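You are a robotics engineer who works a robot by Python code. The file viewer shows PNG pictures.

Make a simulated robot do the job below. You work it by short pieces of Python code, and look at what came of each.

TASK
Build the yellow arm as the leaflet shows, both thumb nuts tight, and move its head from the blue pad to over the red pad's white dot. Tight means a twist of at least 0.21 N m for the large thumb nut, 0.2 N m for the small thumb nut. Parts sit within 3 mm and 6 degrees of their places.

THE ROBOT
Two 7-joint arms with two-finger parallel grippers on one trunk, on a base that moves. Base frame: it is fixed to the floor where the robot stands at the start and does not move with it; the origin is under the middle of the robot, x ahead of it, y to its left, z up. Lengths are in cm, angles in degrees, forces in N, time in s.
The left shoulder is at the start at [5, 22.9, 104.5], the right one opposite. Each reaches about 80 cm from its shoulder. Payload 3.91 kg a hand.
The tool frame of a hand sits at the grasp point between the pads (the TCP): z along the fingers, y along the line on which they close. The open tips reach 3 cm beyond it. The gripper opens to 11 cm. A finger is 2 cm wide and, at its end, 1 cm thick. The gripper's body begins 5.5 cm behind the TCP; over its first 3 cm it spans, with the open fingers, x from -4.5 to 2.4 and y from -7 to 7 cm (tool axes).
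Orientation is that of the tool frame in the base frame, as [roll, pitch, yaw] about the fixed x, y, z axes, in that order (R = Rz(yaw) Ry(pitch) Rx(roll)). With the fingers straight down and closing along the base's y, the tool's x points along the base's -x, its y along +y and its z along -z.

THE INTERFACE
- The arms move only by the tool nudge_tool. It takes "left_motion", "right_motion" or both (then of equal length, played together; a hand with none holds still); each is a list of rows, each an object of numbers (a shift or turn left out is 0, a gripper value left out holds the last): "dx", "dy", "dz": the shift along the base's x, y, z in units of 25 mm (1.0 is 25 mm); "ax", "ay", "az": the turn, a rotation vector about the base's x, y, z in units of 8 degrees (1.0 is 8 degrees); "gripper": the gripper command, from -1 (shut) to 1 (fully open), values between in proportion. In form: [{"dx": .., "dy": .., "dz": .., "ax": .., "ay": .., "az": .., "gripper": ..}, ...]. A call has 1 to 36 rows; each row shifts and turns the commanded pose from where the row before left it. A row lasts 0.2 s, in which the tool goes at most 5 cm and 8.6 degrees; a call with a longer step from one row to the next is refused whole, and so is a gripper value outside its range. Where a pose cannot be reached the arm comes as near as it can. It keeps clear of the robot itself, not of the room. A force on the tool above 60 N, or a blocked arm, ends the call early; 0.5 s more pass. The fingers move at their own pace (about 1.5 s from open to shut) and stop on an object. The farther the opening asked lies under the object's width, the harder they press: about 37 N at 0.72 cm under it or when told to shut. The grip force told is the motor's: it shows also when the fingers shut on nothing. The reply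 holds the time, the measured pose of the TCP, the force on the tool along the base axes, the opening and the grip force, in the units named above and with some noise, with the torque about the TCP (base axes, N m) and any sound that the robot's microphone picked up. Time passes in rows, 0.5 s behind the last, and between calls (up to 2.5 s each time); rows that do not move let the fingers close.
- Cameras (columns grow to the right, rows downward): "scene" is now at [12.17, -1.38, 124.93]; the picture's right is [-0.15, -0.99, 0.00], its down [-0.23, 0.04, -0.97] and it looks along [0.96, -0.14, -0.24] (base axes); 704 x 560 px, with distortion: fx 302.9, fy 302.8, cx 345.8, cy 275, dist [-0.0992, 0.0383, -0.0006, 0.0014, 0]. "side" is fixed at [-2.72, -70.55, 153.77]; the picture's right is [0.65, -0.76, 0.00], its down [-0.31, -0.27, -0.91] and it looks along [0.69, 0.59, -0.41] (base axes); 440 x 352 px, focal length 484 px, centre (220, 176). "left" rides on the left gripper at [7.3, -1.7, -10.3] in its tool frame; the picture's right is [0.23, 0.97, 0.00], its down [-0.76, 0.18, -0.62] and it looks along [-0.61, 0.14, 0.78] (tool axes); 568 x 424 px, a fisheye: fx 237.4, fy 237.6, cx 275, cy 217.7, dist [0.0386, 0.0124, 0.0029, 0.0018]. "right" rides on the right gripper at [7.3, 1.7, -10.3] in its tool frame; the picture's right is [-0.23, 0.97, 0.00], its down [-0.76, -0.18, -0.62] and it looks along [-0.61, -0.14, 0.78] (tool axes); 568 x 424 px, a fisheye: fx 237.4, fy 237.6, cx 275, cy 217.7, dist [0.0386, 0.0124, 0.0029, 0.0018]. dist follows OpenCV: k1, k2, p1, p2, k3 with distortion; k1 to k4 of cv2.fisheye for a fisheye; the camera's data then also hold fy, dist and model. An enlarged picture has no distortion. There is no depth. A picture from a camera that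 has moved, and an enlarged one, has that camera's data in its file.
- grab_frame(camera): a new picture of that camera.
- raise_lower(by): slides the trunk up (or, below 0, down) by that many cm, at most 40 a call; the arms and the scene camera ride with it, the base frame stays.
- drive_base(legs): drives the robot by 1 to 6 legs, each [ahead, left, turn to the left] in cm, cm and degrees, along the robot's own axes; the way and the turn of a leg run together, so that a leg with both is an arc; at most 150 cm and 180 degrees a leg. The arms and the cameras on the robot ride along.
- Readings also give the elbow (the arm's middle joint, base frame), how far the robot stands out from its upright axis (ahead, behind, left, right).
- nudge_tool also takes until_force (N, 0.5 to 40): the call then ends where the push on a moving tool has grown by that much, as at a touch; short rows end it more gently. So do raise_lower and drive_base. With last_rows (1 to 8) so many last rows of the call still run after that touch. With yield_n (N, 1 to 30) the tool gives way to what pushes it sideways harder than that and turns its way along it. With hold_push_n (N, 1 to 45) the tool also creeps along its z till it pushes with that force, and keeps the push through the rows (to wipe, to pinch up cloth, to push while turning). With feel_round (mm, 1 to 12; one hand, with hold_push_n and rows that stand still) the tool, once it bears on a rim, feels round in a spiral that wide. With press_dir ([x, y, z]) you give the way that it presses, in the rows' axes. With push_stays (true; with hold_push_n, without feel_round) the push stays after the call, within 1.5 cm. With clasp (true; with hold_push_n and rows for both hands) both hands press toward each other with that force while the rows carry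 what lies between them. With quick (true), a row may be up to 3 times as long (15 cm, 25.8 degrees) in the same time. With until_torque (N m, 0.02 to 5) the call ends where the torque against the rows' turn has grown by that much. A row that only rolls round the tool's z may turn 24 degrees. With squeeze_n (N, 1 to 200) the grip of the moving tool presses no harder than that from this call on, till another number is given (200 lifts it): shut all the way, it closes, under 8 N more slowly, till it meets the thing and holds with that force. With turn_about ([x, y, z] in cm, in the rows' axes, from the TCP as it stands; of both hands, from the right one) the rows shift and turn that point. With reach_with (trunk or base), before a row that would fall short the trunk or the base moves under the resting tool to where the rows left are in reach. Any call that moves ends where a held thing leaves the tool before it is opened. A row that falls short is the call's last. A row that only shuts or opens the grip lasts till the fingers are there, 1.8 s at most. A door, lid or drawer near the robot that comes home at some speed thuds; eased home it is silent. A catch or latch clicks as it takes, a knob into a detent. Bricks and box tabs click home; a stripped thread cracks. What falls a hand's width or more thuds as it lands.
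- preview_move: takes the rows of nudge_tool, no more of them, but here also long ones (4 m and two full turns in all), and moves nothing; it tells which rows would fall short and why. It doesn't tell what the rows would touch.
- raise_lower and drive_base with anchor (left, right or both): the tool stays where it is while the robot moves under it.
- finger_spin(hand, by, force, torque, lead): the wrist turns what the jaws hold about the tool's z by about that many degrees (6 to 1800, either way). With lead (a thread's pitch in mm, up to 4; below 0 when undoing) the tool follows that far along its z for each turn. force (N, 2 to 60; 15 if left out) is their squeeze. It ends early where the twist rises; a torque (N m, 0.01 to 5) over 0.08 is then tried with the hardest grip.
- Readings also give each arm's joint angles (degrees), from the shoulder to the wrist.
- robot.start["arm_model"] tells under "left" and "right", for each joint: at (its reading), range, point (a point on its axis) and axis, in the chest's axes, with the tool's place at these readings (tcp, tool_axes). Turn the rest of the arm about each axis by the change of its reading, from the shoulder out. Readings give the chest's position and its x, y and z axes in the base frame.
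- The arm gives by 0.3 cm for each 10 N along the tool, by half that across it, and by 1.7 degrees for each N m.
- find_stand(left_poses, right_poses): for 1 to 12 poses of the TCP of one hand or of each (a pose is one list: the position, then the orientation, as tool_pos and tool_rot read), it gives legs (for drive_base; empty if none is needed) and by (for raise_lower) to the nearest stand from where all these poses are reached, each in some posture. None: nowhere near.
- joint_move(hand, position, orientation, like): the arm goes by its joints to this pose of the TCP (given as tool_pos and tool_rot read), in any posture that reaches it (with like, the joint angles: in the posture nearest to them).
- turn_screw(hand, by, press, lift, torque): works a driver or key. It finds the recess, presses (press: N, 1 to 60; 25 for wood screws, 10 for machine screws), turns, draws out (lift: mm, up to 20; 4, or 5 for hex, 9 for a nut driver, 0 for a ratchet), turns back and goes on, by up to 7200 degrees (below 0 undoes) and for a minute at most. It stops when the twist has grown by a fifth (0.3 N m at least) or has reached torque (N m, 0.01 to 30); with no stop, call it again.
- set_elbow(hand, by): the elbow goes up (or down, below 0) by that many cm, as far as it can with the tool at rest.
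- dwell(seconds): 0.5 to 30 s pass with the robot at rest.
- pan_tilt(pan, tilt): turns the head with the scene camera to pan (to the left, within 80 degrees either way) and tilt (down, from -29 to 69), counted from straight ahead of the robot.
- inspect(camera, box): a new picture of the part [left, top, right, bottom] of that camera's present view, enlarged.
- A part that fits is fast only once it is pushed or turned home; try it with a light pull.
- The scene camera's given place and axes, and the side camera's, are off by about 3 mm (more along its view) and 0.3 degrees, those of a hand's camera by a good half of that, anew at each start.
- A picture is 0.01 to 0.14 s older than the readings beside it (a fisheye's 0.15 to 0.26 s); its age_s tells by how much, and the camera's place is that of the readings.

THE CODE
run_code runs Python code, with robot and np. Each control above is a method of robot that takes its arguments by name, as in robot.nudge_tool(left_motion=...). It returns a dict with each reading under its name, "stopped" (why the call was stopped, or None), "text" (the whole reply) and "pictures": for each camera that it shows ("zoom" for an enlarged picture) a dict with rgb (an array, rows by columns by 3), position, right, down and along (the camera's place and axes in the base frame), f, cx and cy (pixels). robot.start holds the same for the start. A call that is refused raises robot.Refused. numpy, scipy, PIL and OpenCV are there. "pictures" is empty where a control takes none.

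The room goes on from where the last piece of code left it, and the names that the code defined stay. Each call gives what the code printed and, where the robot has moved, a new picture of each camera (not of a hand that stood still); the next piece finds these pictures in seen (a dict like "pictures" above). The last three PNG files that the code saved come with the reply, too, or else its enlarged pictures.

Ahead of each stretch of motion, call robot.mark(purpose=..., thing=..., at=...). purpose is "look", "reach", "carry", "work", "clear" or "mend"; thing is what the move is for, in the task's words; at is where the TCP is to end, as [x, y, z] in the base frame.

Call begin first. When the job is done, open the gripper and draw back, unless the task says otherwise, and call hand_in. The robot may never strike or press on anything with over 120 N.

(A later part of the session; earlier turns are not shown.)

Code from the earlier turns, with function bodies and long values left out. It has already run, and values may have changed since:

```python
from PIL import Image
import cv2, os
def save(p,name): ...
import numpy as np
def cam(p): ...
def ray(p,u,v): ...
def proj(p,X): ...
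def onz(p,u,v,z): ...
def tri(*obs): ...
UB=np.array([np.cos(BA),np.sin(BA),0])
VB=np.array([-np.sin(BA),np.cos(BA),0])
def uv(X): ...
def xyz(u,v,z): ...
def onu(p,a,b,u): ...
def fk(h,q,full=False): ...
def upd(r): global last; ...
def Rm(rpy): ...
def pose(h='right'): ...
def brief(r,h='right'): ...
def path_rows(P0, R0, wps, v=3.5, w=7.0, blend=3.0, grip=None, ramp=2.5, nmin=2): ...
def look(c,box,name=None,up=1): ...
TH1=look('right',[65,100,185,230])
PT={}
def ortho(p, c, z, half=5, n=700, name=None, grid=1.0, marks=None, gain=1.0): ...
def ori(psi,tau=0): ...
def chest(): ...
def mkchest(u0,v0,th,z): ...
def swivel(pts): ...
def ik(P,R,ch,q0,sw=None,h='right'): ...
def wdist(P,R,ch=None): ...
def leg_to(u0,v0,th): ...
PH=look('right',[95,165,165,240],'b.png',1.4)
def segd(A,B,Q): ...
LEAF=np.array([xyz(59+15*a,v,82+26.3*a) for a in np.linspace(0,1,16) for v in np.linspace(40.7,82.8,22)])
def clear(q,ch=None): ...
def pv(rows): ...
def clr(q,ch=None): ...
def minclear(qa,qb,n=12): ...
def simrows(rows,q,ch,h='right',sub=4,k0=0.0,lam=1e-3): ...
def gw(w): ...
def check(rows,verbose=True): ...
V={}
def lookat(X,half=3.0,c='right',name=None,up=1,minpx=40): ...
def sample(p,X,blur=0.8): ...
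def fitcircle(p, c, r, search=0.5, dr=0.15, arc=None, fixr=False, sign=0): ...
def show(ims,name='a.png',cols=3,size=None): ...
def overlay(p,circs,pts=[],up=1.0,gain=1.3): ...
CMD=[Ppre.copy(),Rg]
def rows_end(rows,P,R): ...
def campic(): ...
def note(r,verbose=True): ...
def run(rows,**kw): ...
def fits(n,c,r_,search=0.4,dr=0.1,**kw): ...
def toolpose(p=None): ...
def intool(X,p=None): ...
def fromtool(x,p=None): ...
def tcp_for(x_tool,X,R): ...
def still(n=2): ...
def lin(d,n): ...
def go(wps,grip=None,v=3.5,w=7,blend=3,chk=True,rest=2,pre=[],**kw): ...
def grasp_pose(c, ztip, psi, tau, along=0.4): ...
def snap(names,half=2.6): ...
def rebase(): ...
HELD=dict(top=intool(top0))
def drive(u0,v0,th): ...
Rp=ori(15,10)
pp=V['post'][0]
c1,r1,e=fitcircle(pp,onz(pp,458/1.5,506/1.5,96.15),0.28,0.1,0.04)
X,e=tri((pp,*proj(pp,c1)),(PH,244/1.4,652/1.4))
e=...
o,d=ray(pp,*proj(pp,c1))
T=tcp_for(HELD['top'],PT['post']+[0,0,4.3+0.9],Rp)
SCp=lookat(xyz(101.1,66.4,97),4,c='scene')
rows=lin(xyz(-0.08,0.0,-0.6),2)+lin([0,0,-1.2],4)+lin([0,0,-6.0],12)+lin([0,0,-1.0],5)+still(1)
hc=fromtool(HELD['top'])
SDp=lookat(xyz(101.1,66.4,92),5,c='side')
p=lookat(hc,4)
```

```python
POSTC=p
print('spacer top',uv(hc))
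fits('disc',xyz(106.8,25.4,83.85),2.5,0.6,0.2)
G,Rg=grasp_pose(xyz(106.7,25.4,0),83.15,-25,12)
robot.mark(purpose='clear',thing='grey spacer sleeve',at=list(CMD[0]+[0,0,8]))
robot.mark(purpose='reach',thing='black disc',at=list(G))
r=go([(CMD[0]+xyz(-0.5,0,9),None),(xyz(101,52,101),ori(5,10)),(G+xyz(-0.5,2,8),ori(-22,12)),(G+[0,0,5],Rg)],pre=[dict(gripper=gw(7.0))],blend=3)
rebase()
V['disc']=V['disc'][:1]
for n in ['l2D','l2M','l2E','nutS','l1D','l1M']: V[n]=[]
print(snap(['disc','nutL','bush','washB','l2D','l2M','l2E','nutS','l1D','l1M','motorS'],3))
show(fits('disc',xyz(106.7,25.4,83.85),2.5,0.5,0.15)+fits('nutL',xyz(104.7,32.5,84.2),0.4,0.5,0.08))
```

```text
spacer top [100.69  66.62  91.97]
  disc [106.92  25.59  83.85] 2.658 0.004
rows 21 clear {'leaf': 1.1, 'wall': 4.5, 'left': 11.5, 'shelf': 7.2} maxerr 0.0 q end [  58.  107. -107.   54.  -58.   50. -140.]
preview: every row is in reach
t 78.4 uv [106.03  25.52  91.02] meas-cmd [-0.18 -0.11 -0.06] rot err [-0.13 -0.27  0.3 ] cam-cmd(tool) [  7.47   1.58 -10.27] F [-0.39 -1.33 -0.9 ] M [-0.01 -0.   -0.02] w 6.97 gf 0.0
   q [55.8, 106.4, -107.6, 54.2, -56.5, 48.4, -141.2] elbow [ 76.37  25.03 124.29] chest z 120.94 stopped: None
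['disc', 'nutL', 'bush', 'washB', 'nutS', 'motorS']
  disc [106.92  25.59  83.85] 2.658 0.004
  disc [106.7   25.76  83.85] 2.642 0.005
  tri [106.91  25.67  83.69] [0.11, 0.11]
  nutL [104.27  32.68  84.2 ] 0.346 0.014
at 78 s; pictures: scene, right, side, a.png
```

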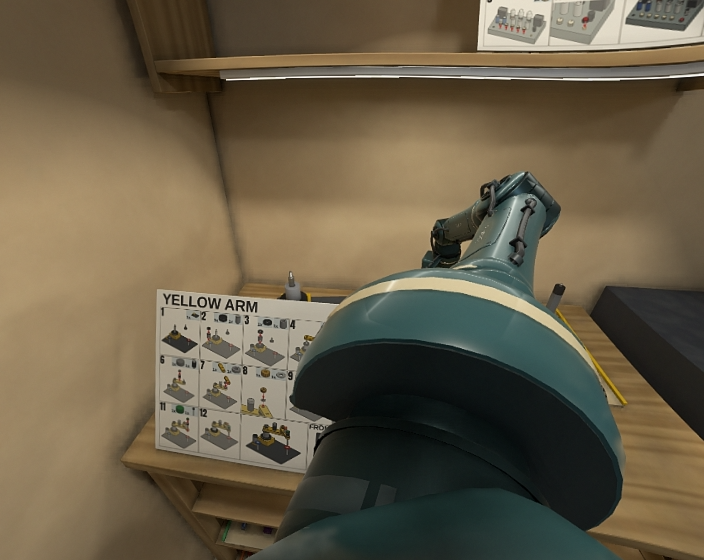

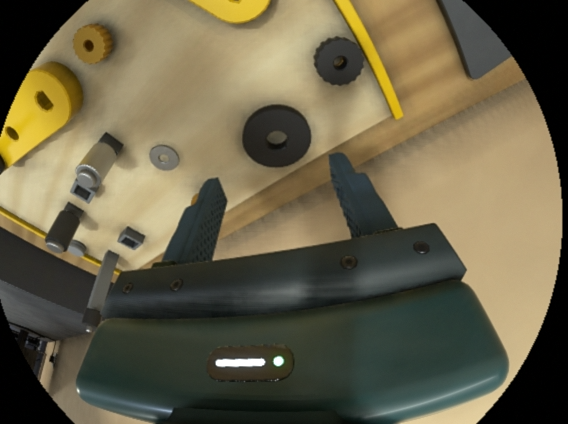

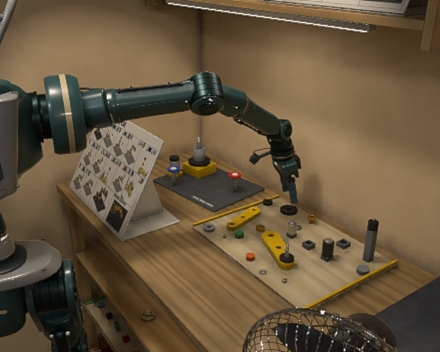

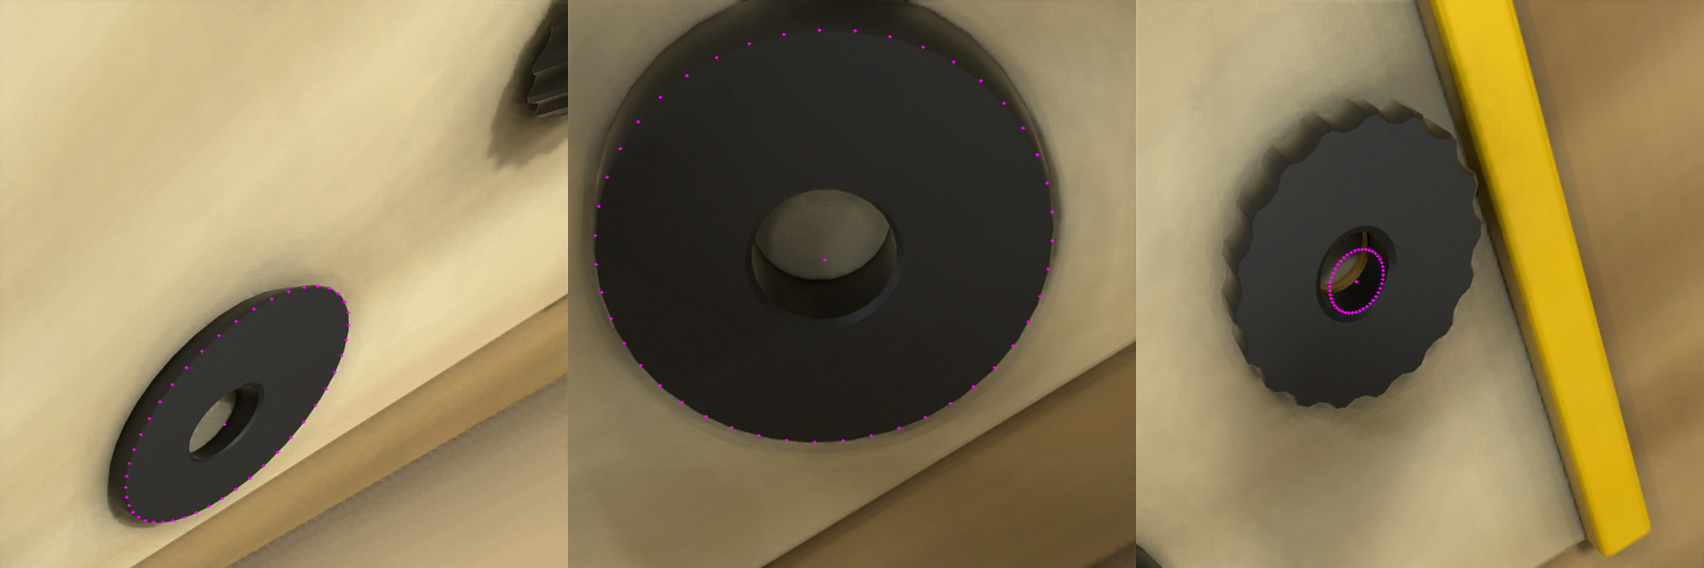

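```python
PT['disc']=xyz(106.72,25.75,83.8);V['disc']=V['disc'][1:]
G,Rg=grasp_pose(PT['disc'],83.15,-25,12)
rows=path_rows(CMD[0],CMD[1],[(G+[0,0,0.8],Rg)],v=2)+lin([0,0,-0.8],3)+still(2)
r=run(rows)
print(snap(['disc','nutL','washB','bush'],3.2))
show(fits('disc',PT['disc'],2.65,0.4,0.1))
print(uv(toolpose()[0]-G))
```

```text
t 80.5 uv [106.33  25.84  86.09] meas-cmd [ 0.1  -0.14  0.01] rot err [-0.   0.  -0.3] cam-cmd(tool) [  7.12   1.79 -10.22] F [-0.29  0.75  0.3 ] M [-0.04  0.01  0.02] w 6.97 gf 0.1
   q [59.5, 98.2, -122.8, 46.9, -42.7, 42.7, -146.7] elbow [ 77.72  27.51 121.27] chest z 120.94 stopped: None
['disc', 'nutL', 'washB', 'bush']
  disc [106.73  25.75  83.8 ] 2.65 0.005
  disc [106.77  25.77  83.8 ] 2.62 0.004
  tri [106.72  25.78  83.84] [0.02, 0.02]
[ 0.18 -0.02 -0.01]
at 81 s; pictures: scene, right, side, a.png
```

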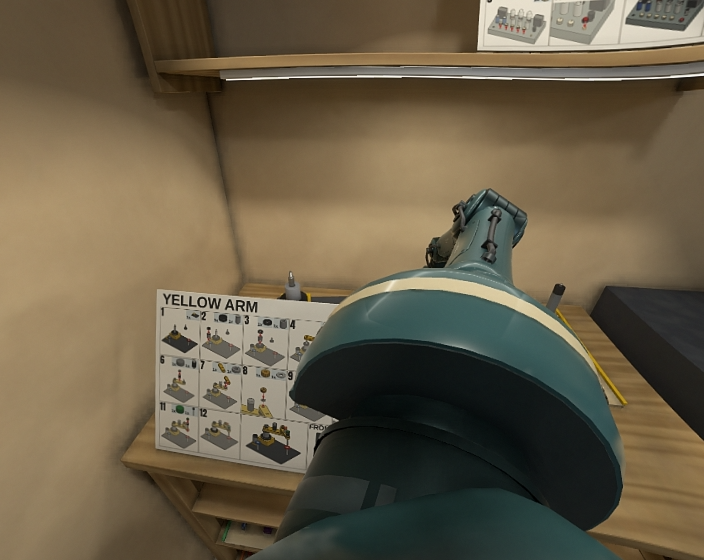

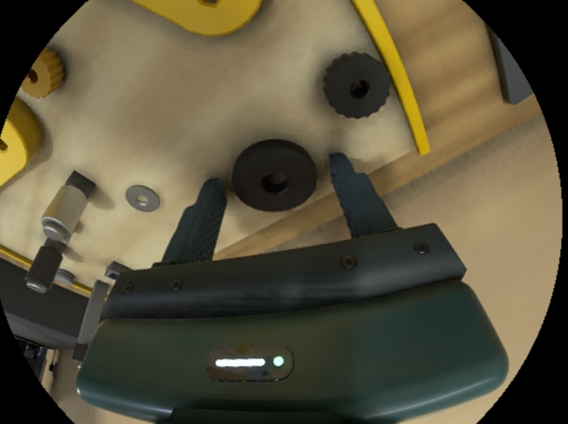

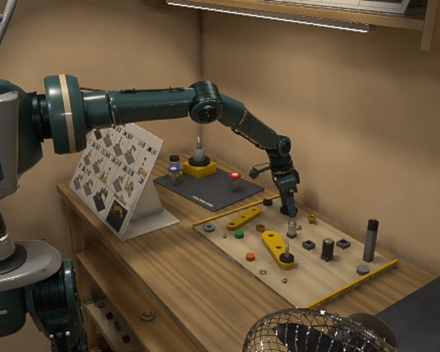

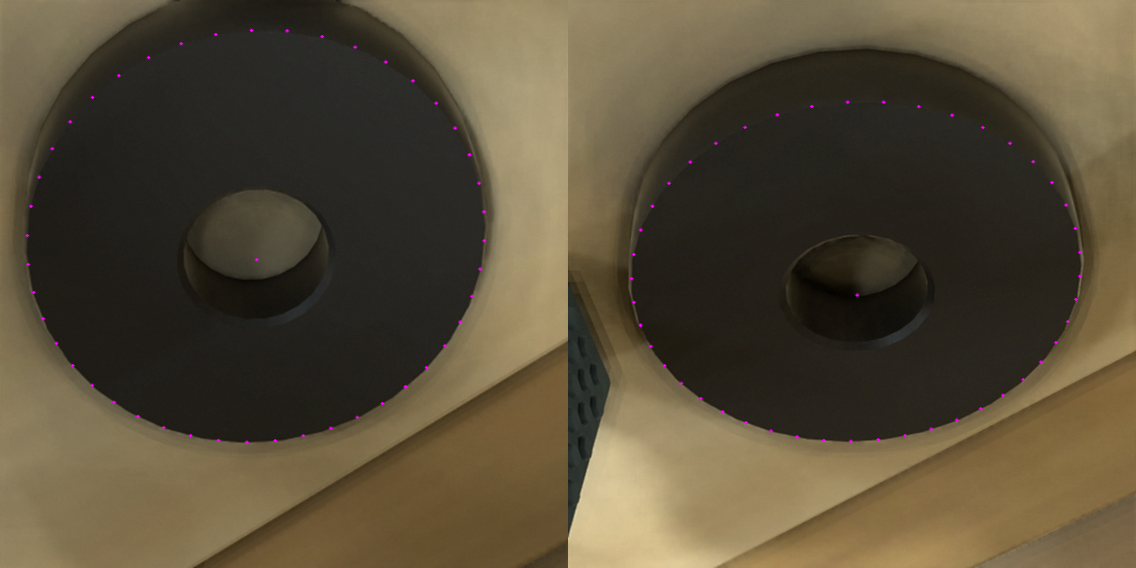

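```python
HELD=dict(top=intool(xyz(106.76,25.77,83.8)));print(HELD);HELD['top'][1]=-0.01
rebase()
PT['post']=xyz(100.69,66.6,96.45)
Rp=ori(15,12)
T=tcp_for(HELD['top'],PT['post']+[0,0,1.0+1.0],Rp)
robot.mark(purpose='carry',thing='black disc',at=list(T-[0,0,5.5]))
r=go([(CMD[0]+xyz(-1,0,8),None),(xyz(101.5,50,102),ori(0,12)),(T+[0,0,1],Rp),(T,Rp)],pre=[dict(gripper=-1.0)],blend=4)
rebase()
p=lookat(fromtool(HELD['top']),3.2);c,rr,e=fitcircle(p,fromtool(HELD['top']),2.63,0.4,0.05);print('held',uv(c),rr,e,intool(c),HELD)
def two(X,half=4,circs=[],name='b.png',extra=[]):
    global SDp,SCp
    SDp=lookat(X,half,c='side');SCp=lookat(X,half,c='scene')
    show([overlay(SDp,circs,up=2,gain=1.4),overlay(SCp,circs,gain=1.4)]+extra,name=name)
two(PT['post'],extra=[overlay(p,[(c,rr)],gain=2)])
```

```text
{'top': array([ 0.09, -0.01,  2.3 ])}
rows 21 clear {'leaf': 2.5, 'wall': 4.2, 'left': 11.6, 'shelf': 6.2} maxerr 0.0 q end [  58.   71.  -45.   60. -114.   88. -136.]
preview: every row is in reach
t 85.3 uv [100.22  66.21 100.73] meas-cmd [-0.09 -0.3   0.01] rot err [-0.23 -0.27 -0.16] cam-cmd(tool) [  7.26   1.53 -10.29] F [-0.19  0.36  0.3 ] M [ 0.01  0.03 -0.02] w 5.24 gf 36.6
   q [58.3, 72.0, -46.3, 60.5, -113.4, 88.2, -136.2] elbow [ 79.25  41.08 116.24] chest z 120.94 stopped: None
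held [100.77  66.4   98.47] 2.6365662184388277 0.006029219784389923 [0.08 0.   2.31] {'top': array([ 0.09, -0.01,  2.3 ])}
at 85 s; pictures: scene, right, side
```

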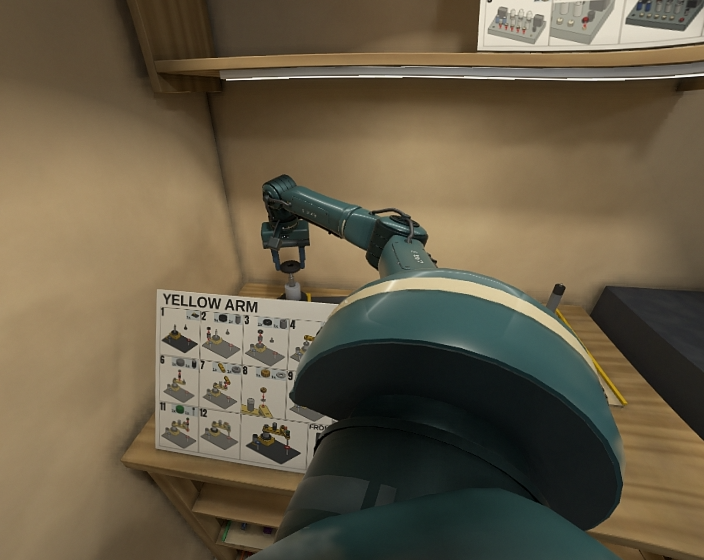

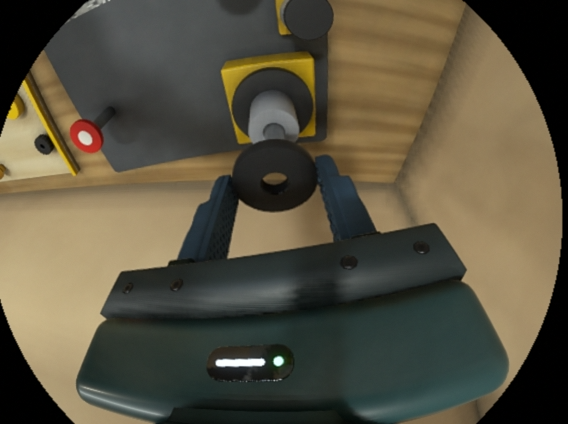

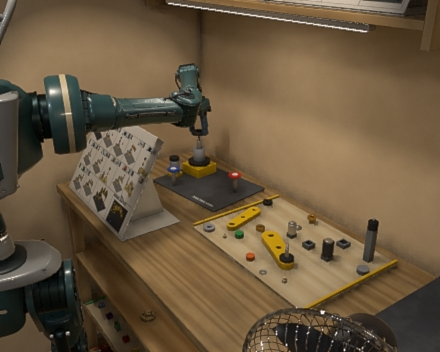

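```python
def show(ims,name='a.png',cols=3,size=None):
    h=size or max(i.shape[0] for i in ims);ims=[cv2.resize(i,(int(i.shape[1]*h/i.shape[0]),h),interpolation=cv2.INTER_CUBIC) for i in ims]
    rows_=[np.hstack(ims[i:i+cols]) for i in range(0,len(ims),cols)];w=max(r.shape[1] for r in rows_)
    im=np.vstack([np.pad(r,((0,0),(0,w-r.shape[1]),(0,0))) for r in rows_]);s=min(1,1900/max(im.shape[:2]))
    if s<1: im=cv2.resize(im,None,fx=s,fy=s,interpolation=cv2.INTER_AREA);print('scaled',s)
    Image.fromarray(im).save(name)
two(PT['post'])
V['red'].append(lookat(PT['red'],2.6));fits('red',xyz(101.35,46.2,89.05),0.9,0.6,0.05)
pr=lookat(xyz(100.7,66.6,89),5);c,rr,e=fitcircle(pr,xyz(100.75,66.6,87.5),3.98,0.3,0.05,arc=[(70,320)]);print(uv(c),rr)
c2,r2,e=fitcircle(pr,xyz(100.7,66.6,91.95),2.07,0.3,0.05,arc=[(100,290)]);print(uv(c2),r2)
show([overlay(pr,[(c,rr),(c2,r2)])])
```

```text
red [101.38  46.16  89.05] 0.909 0.004
  red [101.33  46.3   89.05] 0.907 0.003
  red [101.39  46.19  89.05] 0.904 0.002
  red [101.51  46.31  89.05] 0.903 0.002
  tri [101.47  46.15  88.97] [0.08, 0.02, 0.05, 0.11]
[100.89  66.66  87.5 ] 3.9729393449166417
[100.88  66.57  91.95] 2.064814675709289
at 85 s; pictures: b.png, a.png
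```

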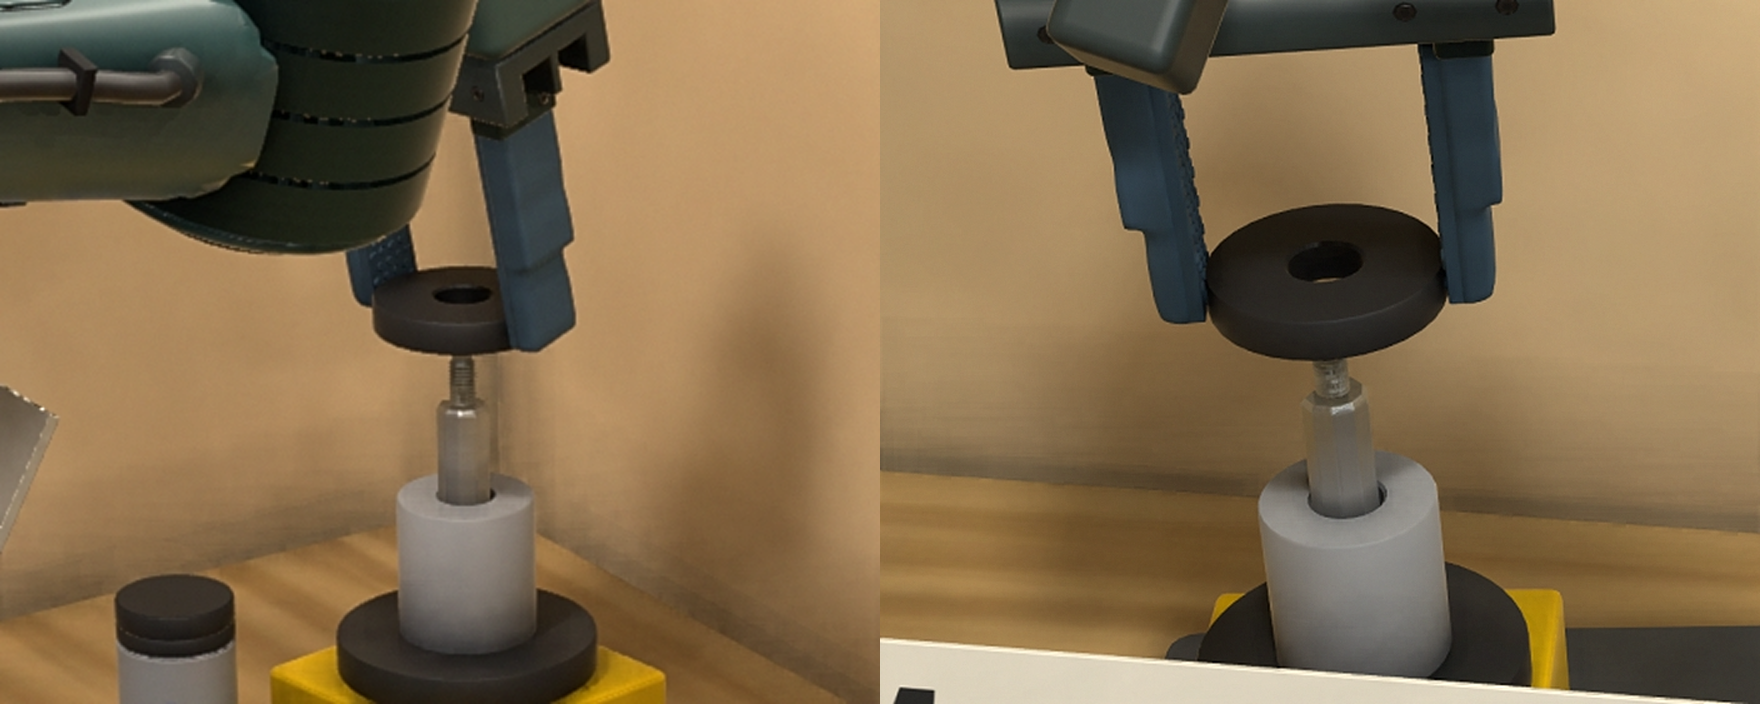

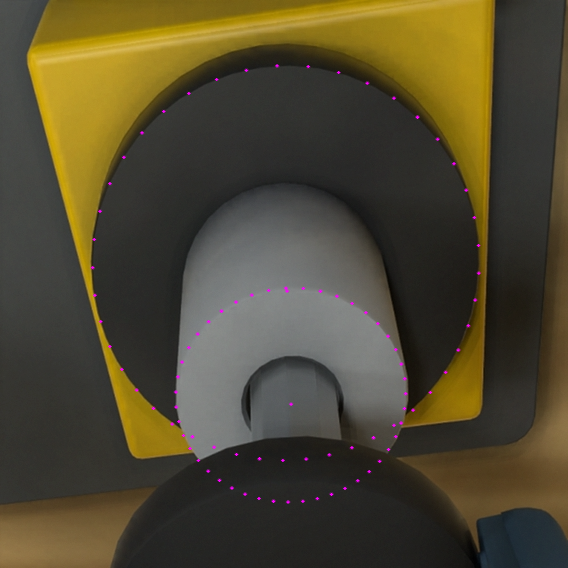

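```python
rows=lin(xyz(0.04,0.18,-0.8),2)+lin([0,0,-4.0],8)+lin([0,0,-0.95],4)+still(1)
r=run(rows,until_force=8)
hc=fromtool(HELD['top']);print('held',uv(hc))
p=lookat(hc+[0,0,1.5],3.5,name='a.png',up=1.5);POSTC2=p
two(hc)
```

```text
t 88.5 uv [100.29  66.42  95.34] meas-cmd [-0.13 -0.06  0.35] rot err [-0.14 -0.24 -0.14] cam-cmd(tool) [  7.34   1.78 -10.68] F [-0.12 -0.75  5.1 ] M [-0.02  0.03  0.01] w 5.24 gf 37.0
   q [52.6, 70.1, -47.6, 57.8, -112.2, 80.6, -135.8] elbow [ 78.86  41.16 114.51] chest z 120.94 stopped: None
held [100.68  66.61  93.13]
at 89 s; pictures: scene, right, side, a.png, b.png
```

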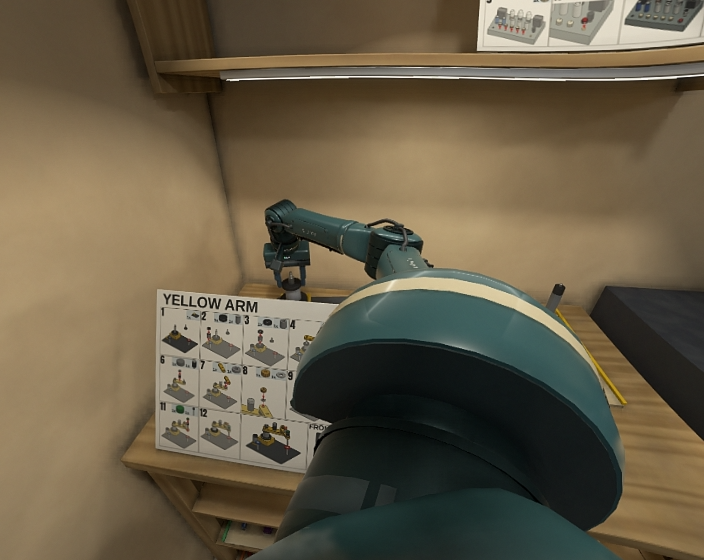

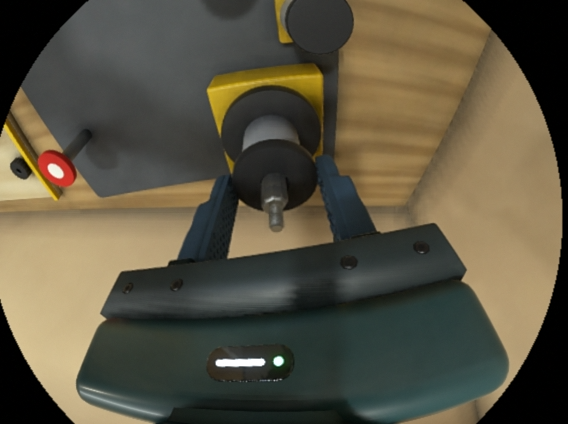

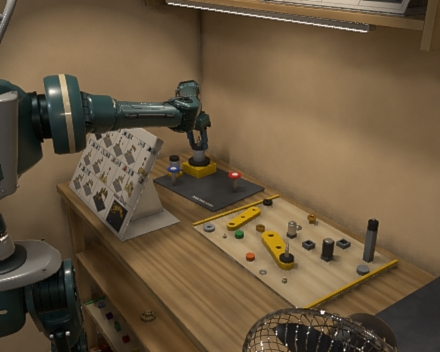

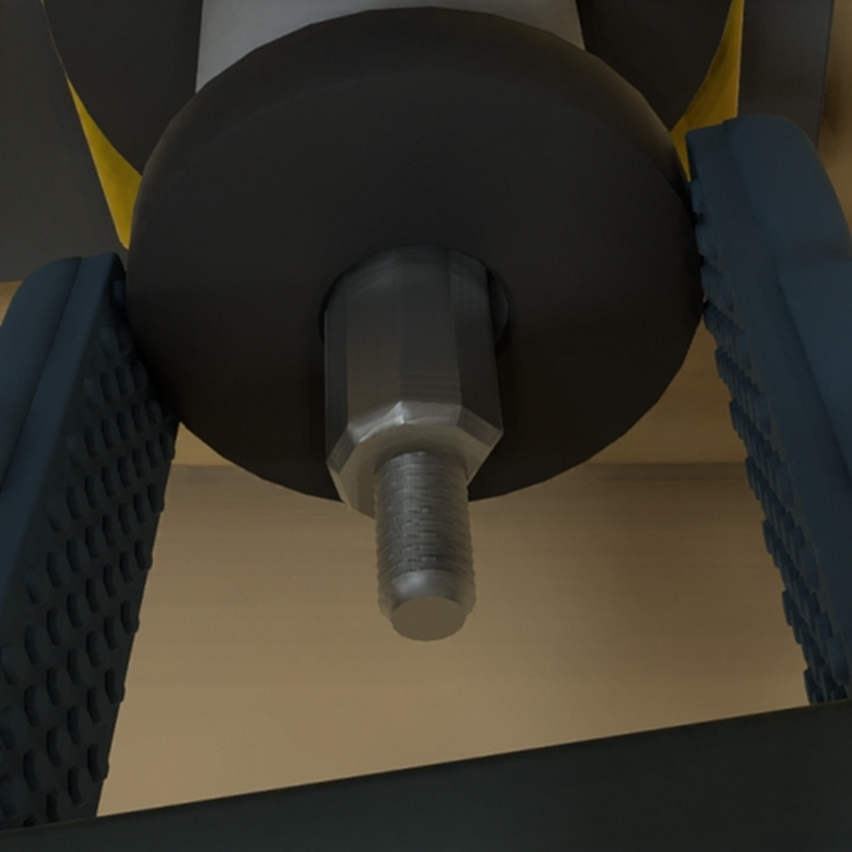

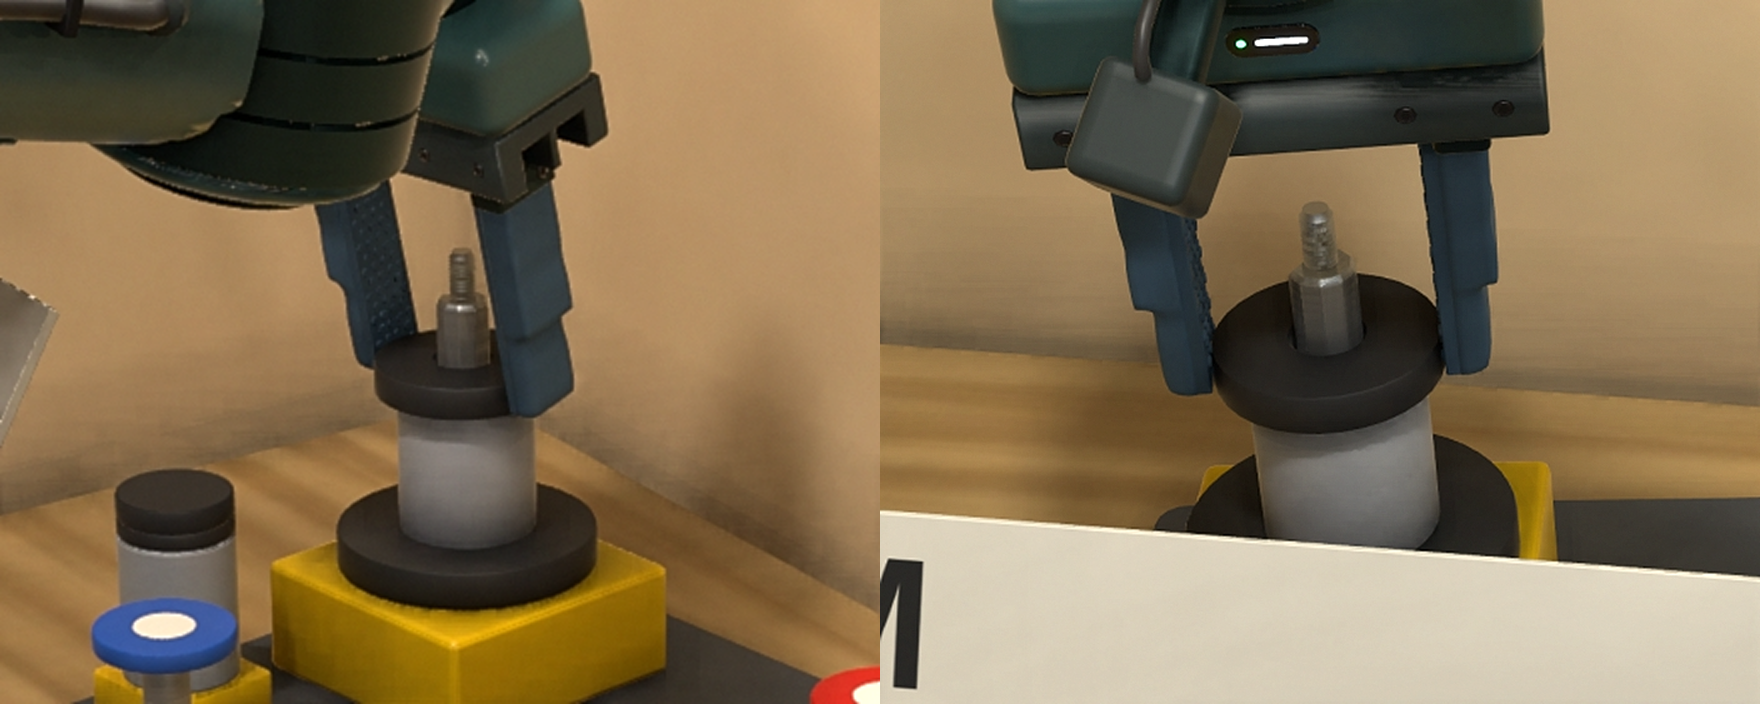

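```python
def onaxis(p,a,b,c):
    o,d=ray(p,a,b);t=((np.array(c)-o)[:2]@d[:2])/(d[:2]@d[:2]);return o+d*t
print('tip',uv(onaxis(POSTC2,428/1.5,619/1.5,hc)))
for z in [94.8]:
    show([ortho(V['post'][0],xyz(100.72,66.6,0),z,1.2,620,grid=0.25,gain=2),ortho(POSTC,xyz(100.7,66.6,0),z,1.2,620,grid=0.25,gain=2),ortho(POSTC2,xyz(100.7,66.6,0),z,1.2,620,grid=0.25,gain=2)],name='a.png')
sp=lookat(xyz(100.7,66.6,94.8),1.5,c='scene',minpx=10)
show([ortho(sp,xyz(100.7,66.55,0),95.2,1.3,620,grid=0.25,gain=1.6),ortho(TH1,PT['l1D'],85.0,3,620,gain=1.2)],name='b.png')
```

```text
tip [100.68  66.56  96.6 ]
at 89 s; pictures: a.png, b.png
```

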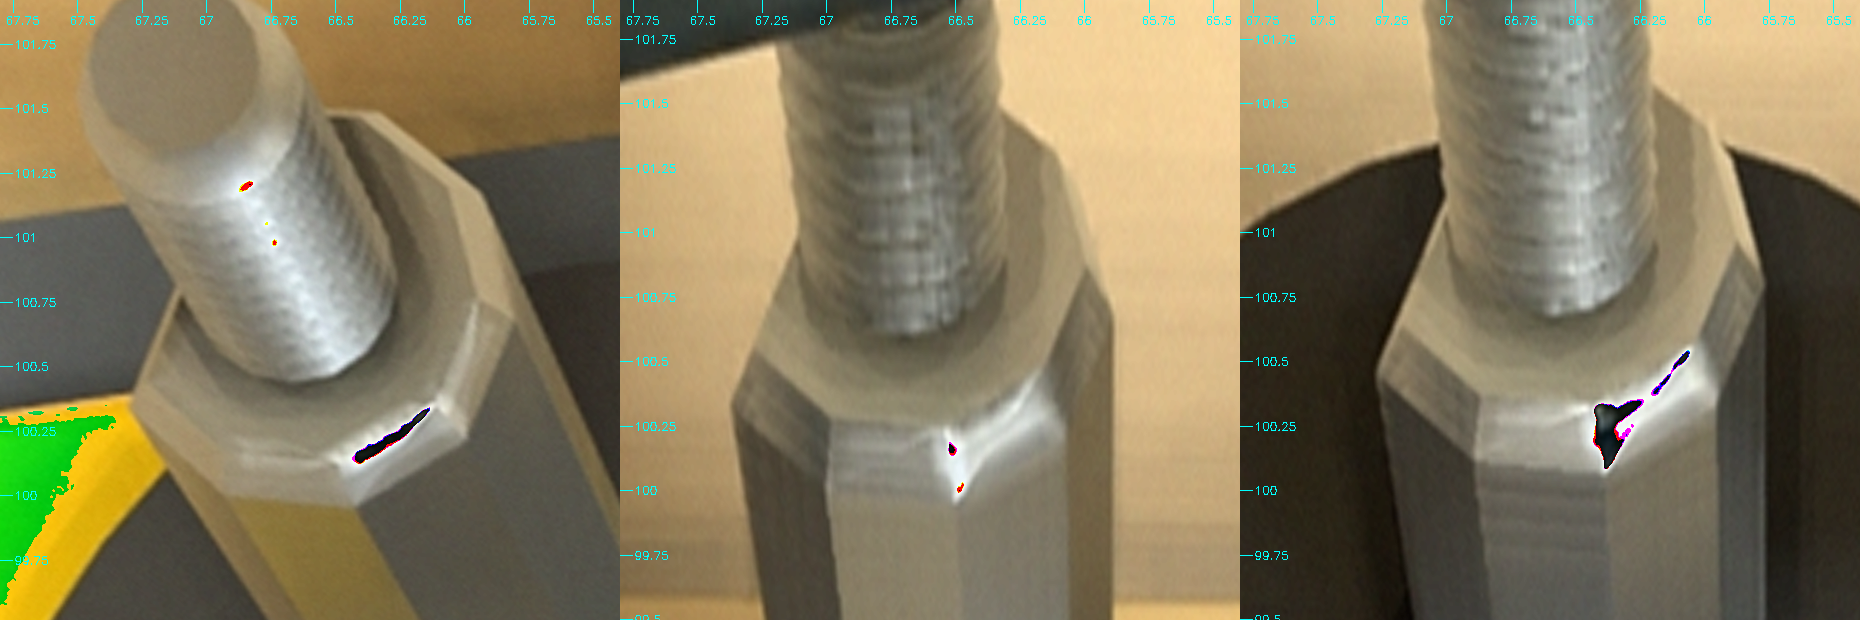

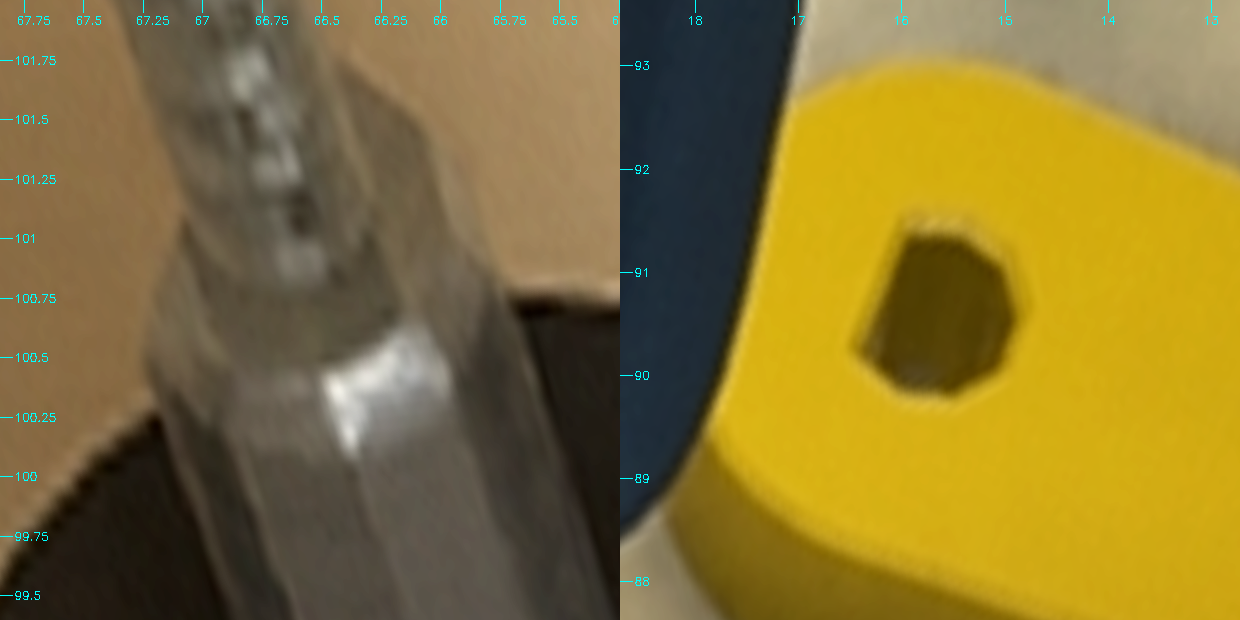

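```python
def dirv(a): a=np.radians(a);return UB*np.cos(a)+VB*np.sin(a)
PT['l1D']=xyz(90.5,15.6,84.8);PT['l1M']=xyz(88.6,10.2,84.8)
Rg=ori(-111,0);G=PT['l1D']+dirv(-111)*3.5;G[2]=86.15
robot.mark(purpose='clear',thing='black disc',at=list(CMD[0]+[0,0,6]))
robot.mark(purpose='reach',thing='long yellow link',at=list(G))
r=go([(CMD[0]+xyz(-0.3,0,7),None),(xyz(98,48,102),ori(-25,6)),(G+xyz(1.5,5,10),ori(-98,0)),(G+[0,0,6],Rg)],pre=[dict(gripper=gw(6.8))],blend=3,w=8)
rebase()
V['l1D']=[lookat(PT['l1D'],3.2)];V['l1all']=[lookat(xyz(88.6,10.2,84.8),8)]
V['capO']=[];V['washF']=[];V['capGreen']=[];print(snap(['capO','washF','capGreen','stud','l1M','motorK']))
show([ortho(V['l1D'][0],PT['l1D'],84.8,3,800,gain=1.1),ortho(V['l1all'][0],xyz(88.6,10.2,0),84.8,9,800,gain=1.1)])
```

```text
rows 24 clear {'leaf': 1.1, 'wall': 10.6, 'left': 11.6, 'shelf': 1.2} maxerr 0.0 q end [  63.  136. -119.   80.  -54.   50.  -69.]
preview: every row is in reach
t 94.1 uv [89.12 12.31 92.27] meas-cmd [-0.13 -0.02  0.12] rot err [ 0.11  0.28 -0.  ] cam-cmd(tool) [  7.02   1.45 -10.35] F [-0.02 -0.32  0.  ] M [-0.01 -0.01 -0.06] w 6.75 gf 0.0
   q [62.3, 136.3, -119.6, 80.4, -53.5, 49.7, -69.4] elbow [ 65.61  14.22 129.9 ] chest z 120.86 stopped: None
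['capO', 'washF', 'capGreen', 'stud', 'l1M', 'motorK']
at 94 s; pictures: scene, right, side, a.png
```

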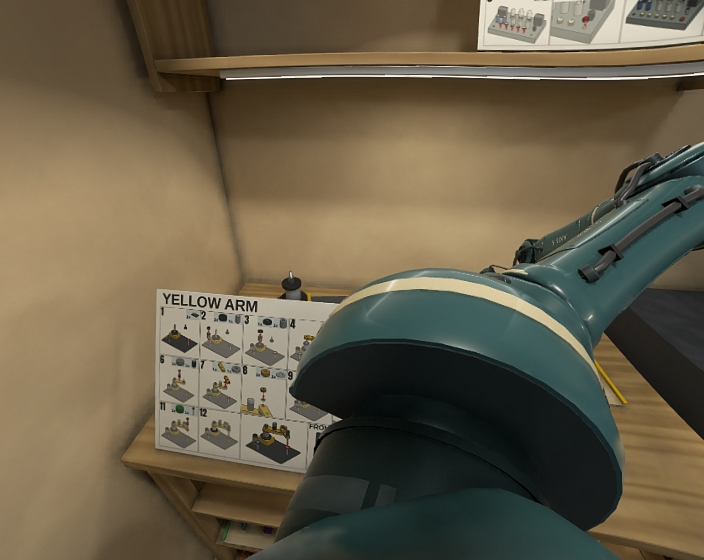

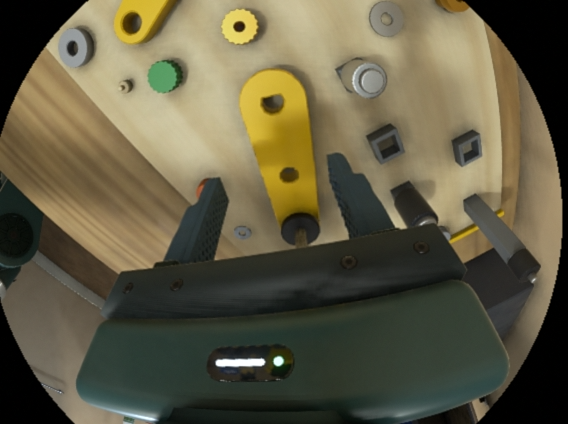

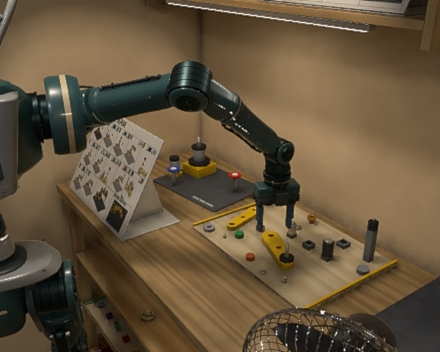

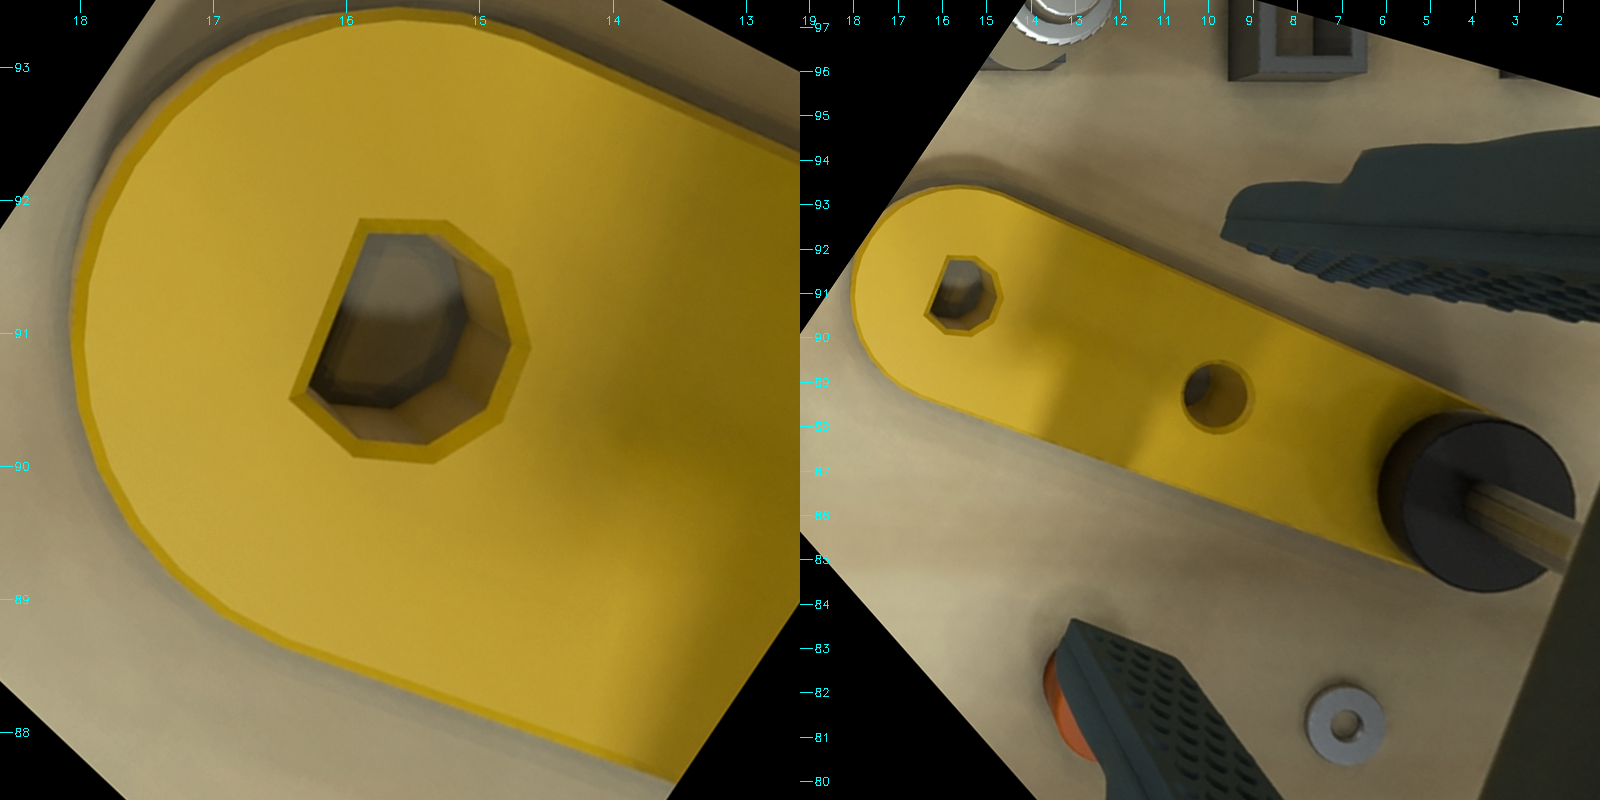

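```python
def clear(q,ch=None):
    c,C=ch or chest();p,T,pts,_=fk('right',q,True);W=(C@pts.T).T+c;p=C@p+c;T=C@T
    camp=p+T@np.array([8.2,1.9,-11.3])
    caps=[(W[1],W[3],5.5),(W[3],W[3]+.01,7),(W[3],W[5],5.0),(W[5],p-T[:,2]*9,5),(p-T[:,2]*7+T[:,1]*5,p-T[:,2]*7-T[:,1]*5,3.2),(camp,camp+.01,2.5),(p+T[:,2]*3,p-T[:,2]*5,3)]
    leaf=min(segd(A,B,LEAF)-r for A,B,r in caps)
    wall=min(115-max(uv(A)[0],uv(B)[0])-r for A,B,r in caps)
    lw=min(86-max(uv(A)[1],uv(B)[1])-r for A,B,r in caps)
    shelf=99
    for A,B,r in caps:
        for a in np.linspace(0,1,5):
            x=uv(A+(B-A)*a);shelf=min(shelf,np.hypot(max(0,91-x[0]),max(0,139.5-x[2]))-r)
    return dict(leaf=round(leaf,1),wall=round(wall,1),left=round(lw,1),shelf=round(shelf,1),tcp=uv(p).round(0))
c,rr,e=fitcircle(V['l1D'][0],xyz(90.97,15.58,84.8),2.4,0.15,0.03,arc=[(-15,150)]);print(uv(c),rr,e)
cm,rm,e=fitcircle(V['l1M'][-1],xyz(88.65,9.78,84.8),0.83,0.15,0.04);print(uv(cm),rm,e)
d=uv(cm-c);print('dir',np.degrees(np.arctan2(d[1],d[0])),np.hypot(d[0],d[1]))
PT['l1D']=c;PT['l1M']=cm
Rg=ori(-111.6,0);G=PT['l1D']+dirv(-111.6)*3.0;G[2]=86.2
r=go([(G,Rg)],v=2.0,chk=False)
V['l1D'].append(lookat(PT['l1D'],3.2));V['l1M']=[V['l1M'][-1],lookat(PT['l1M'],2.5)]
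show(fits('l1D',PT['l1D'],2.4,0.3,0.05,arc=[(-15,150)])+fits('l1M',PT['l1M'],0.83,0.3,0.04),cols=2)
print(intool(PT['l1D']),intool(PT['l1M']))
```

```text
[90.92 15.54 84.8 ] 2.429365782028232 0.005674580996314315
[88.66  9.78 84.8 ] 0.8429708638317491 0.0029371309130177513
dir -111.396477330293 6.191634964360337
t 95.8 uv [90.05 12.94 86.19] meas-cmd [ 0.24  0.18 -0.01] rot err [0.05 0.41 0.2 ] cam-cmd(tool) [  7.57   1.94 -10.29] F [-0.02 -0.32 -1.  ] M [-0.03 -0.04 -0.02] w 6.75 gf 0.1
   q [71.0, 129.2, -129.7, 73.7, -53.2, 45.2, -69.4] elbow [ 68.09  14.82 125.6 ] chest z 120.86 stopped: None
  l1D [90.97 15.58 84.8 ] 2.478 0.003
  l1D [91.06 15.63 84.8 ] 2.442 0.007
  tri [90.91 15.5  84.33] [0.01, 0.01]
  l1M [88.66  9.78 84.8 ] 0.843 0.003
  l1M [88.79  9.85 84.8 ] 0.842 0.004
  tri [88.59  9.58 84.43] [0.03, 0.03]
[ 2.74 -0.22  1.42] [-3.46 -0.21  1.43]
at 96 s; pictures: scene, right, side, a.png
```

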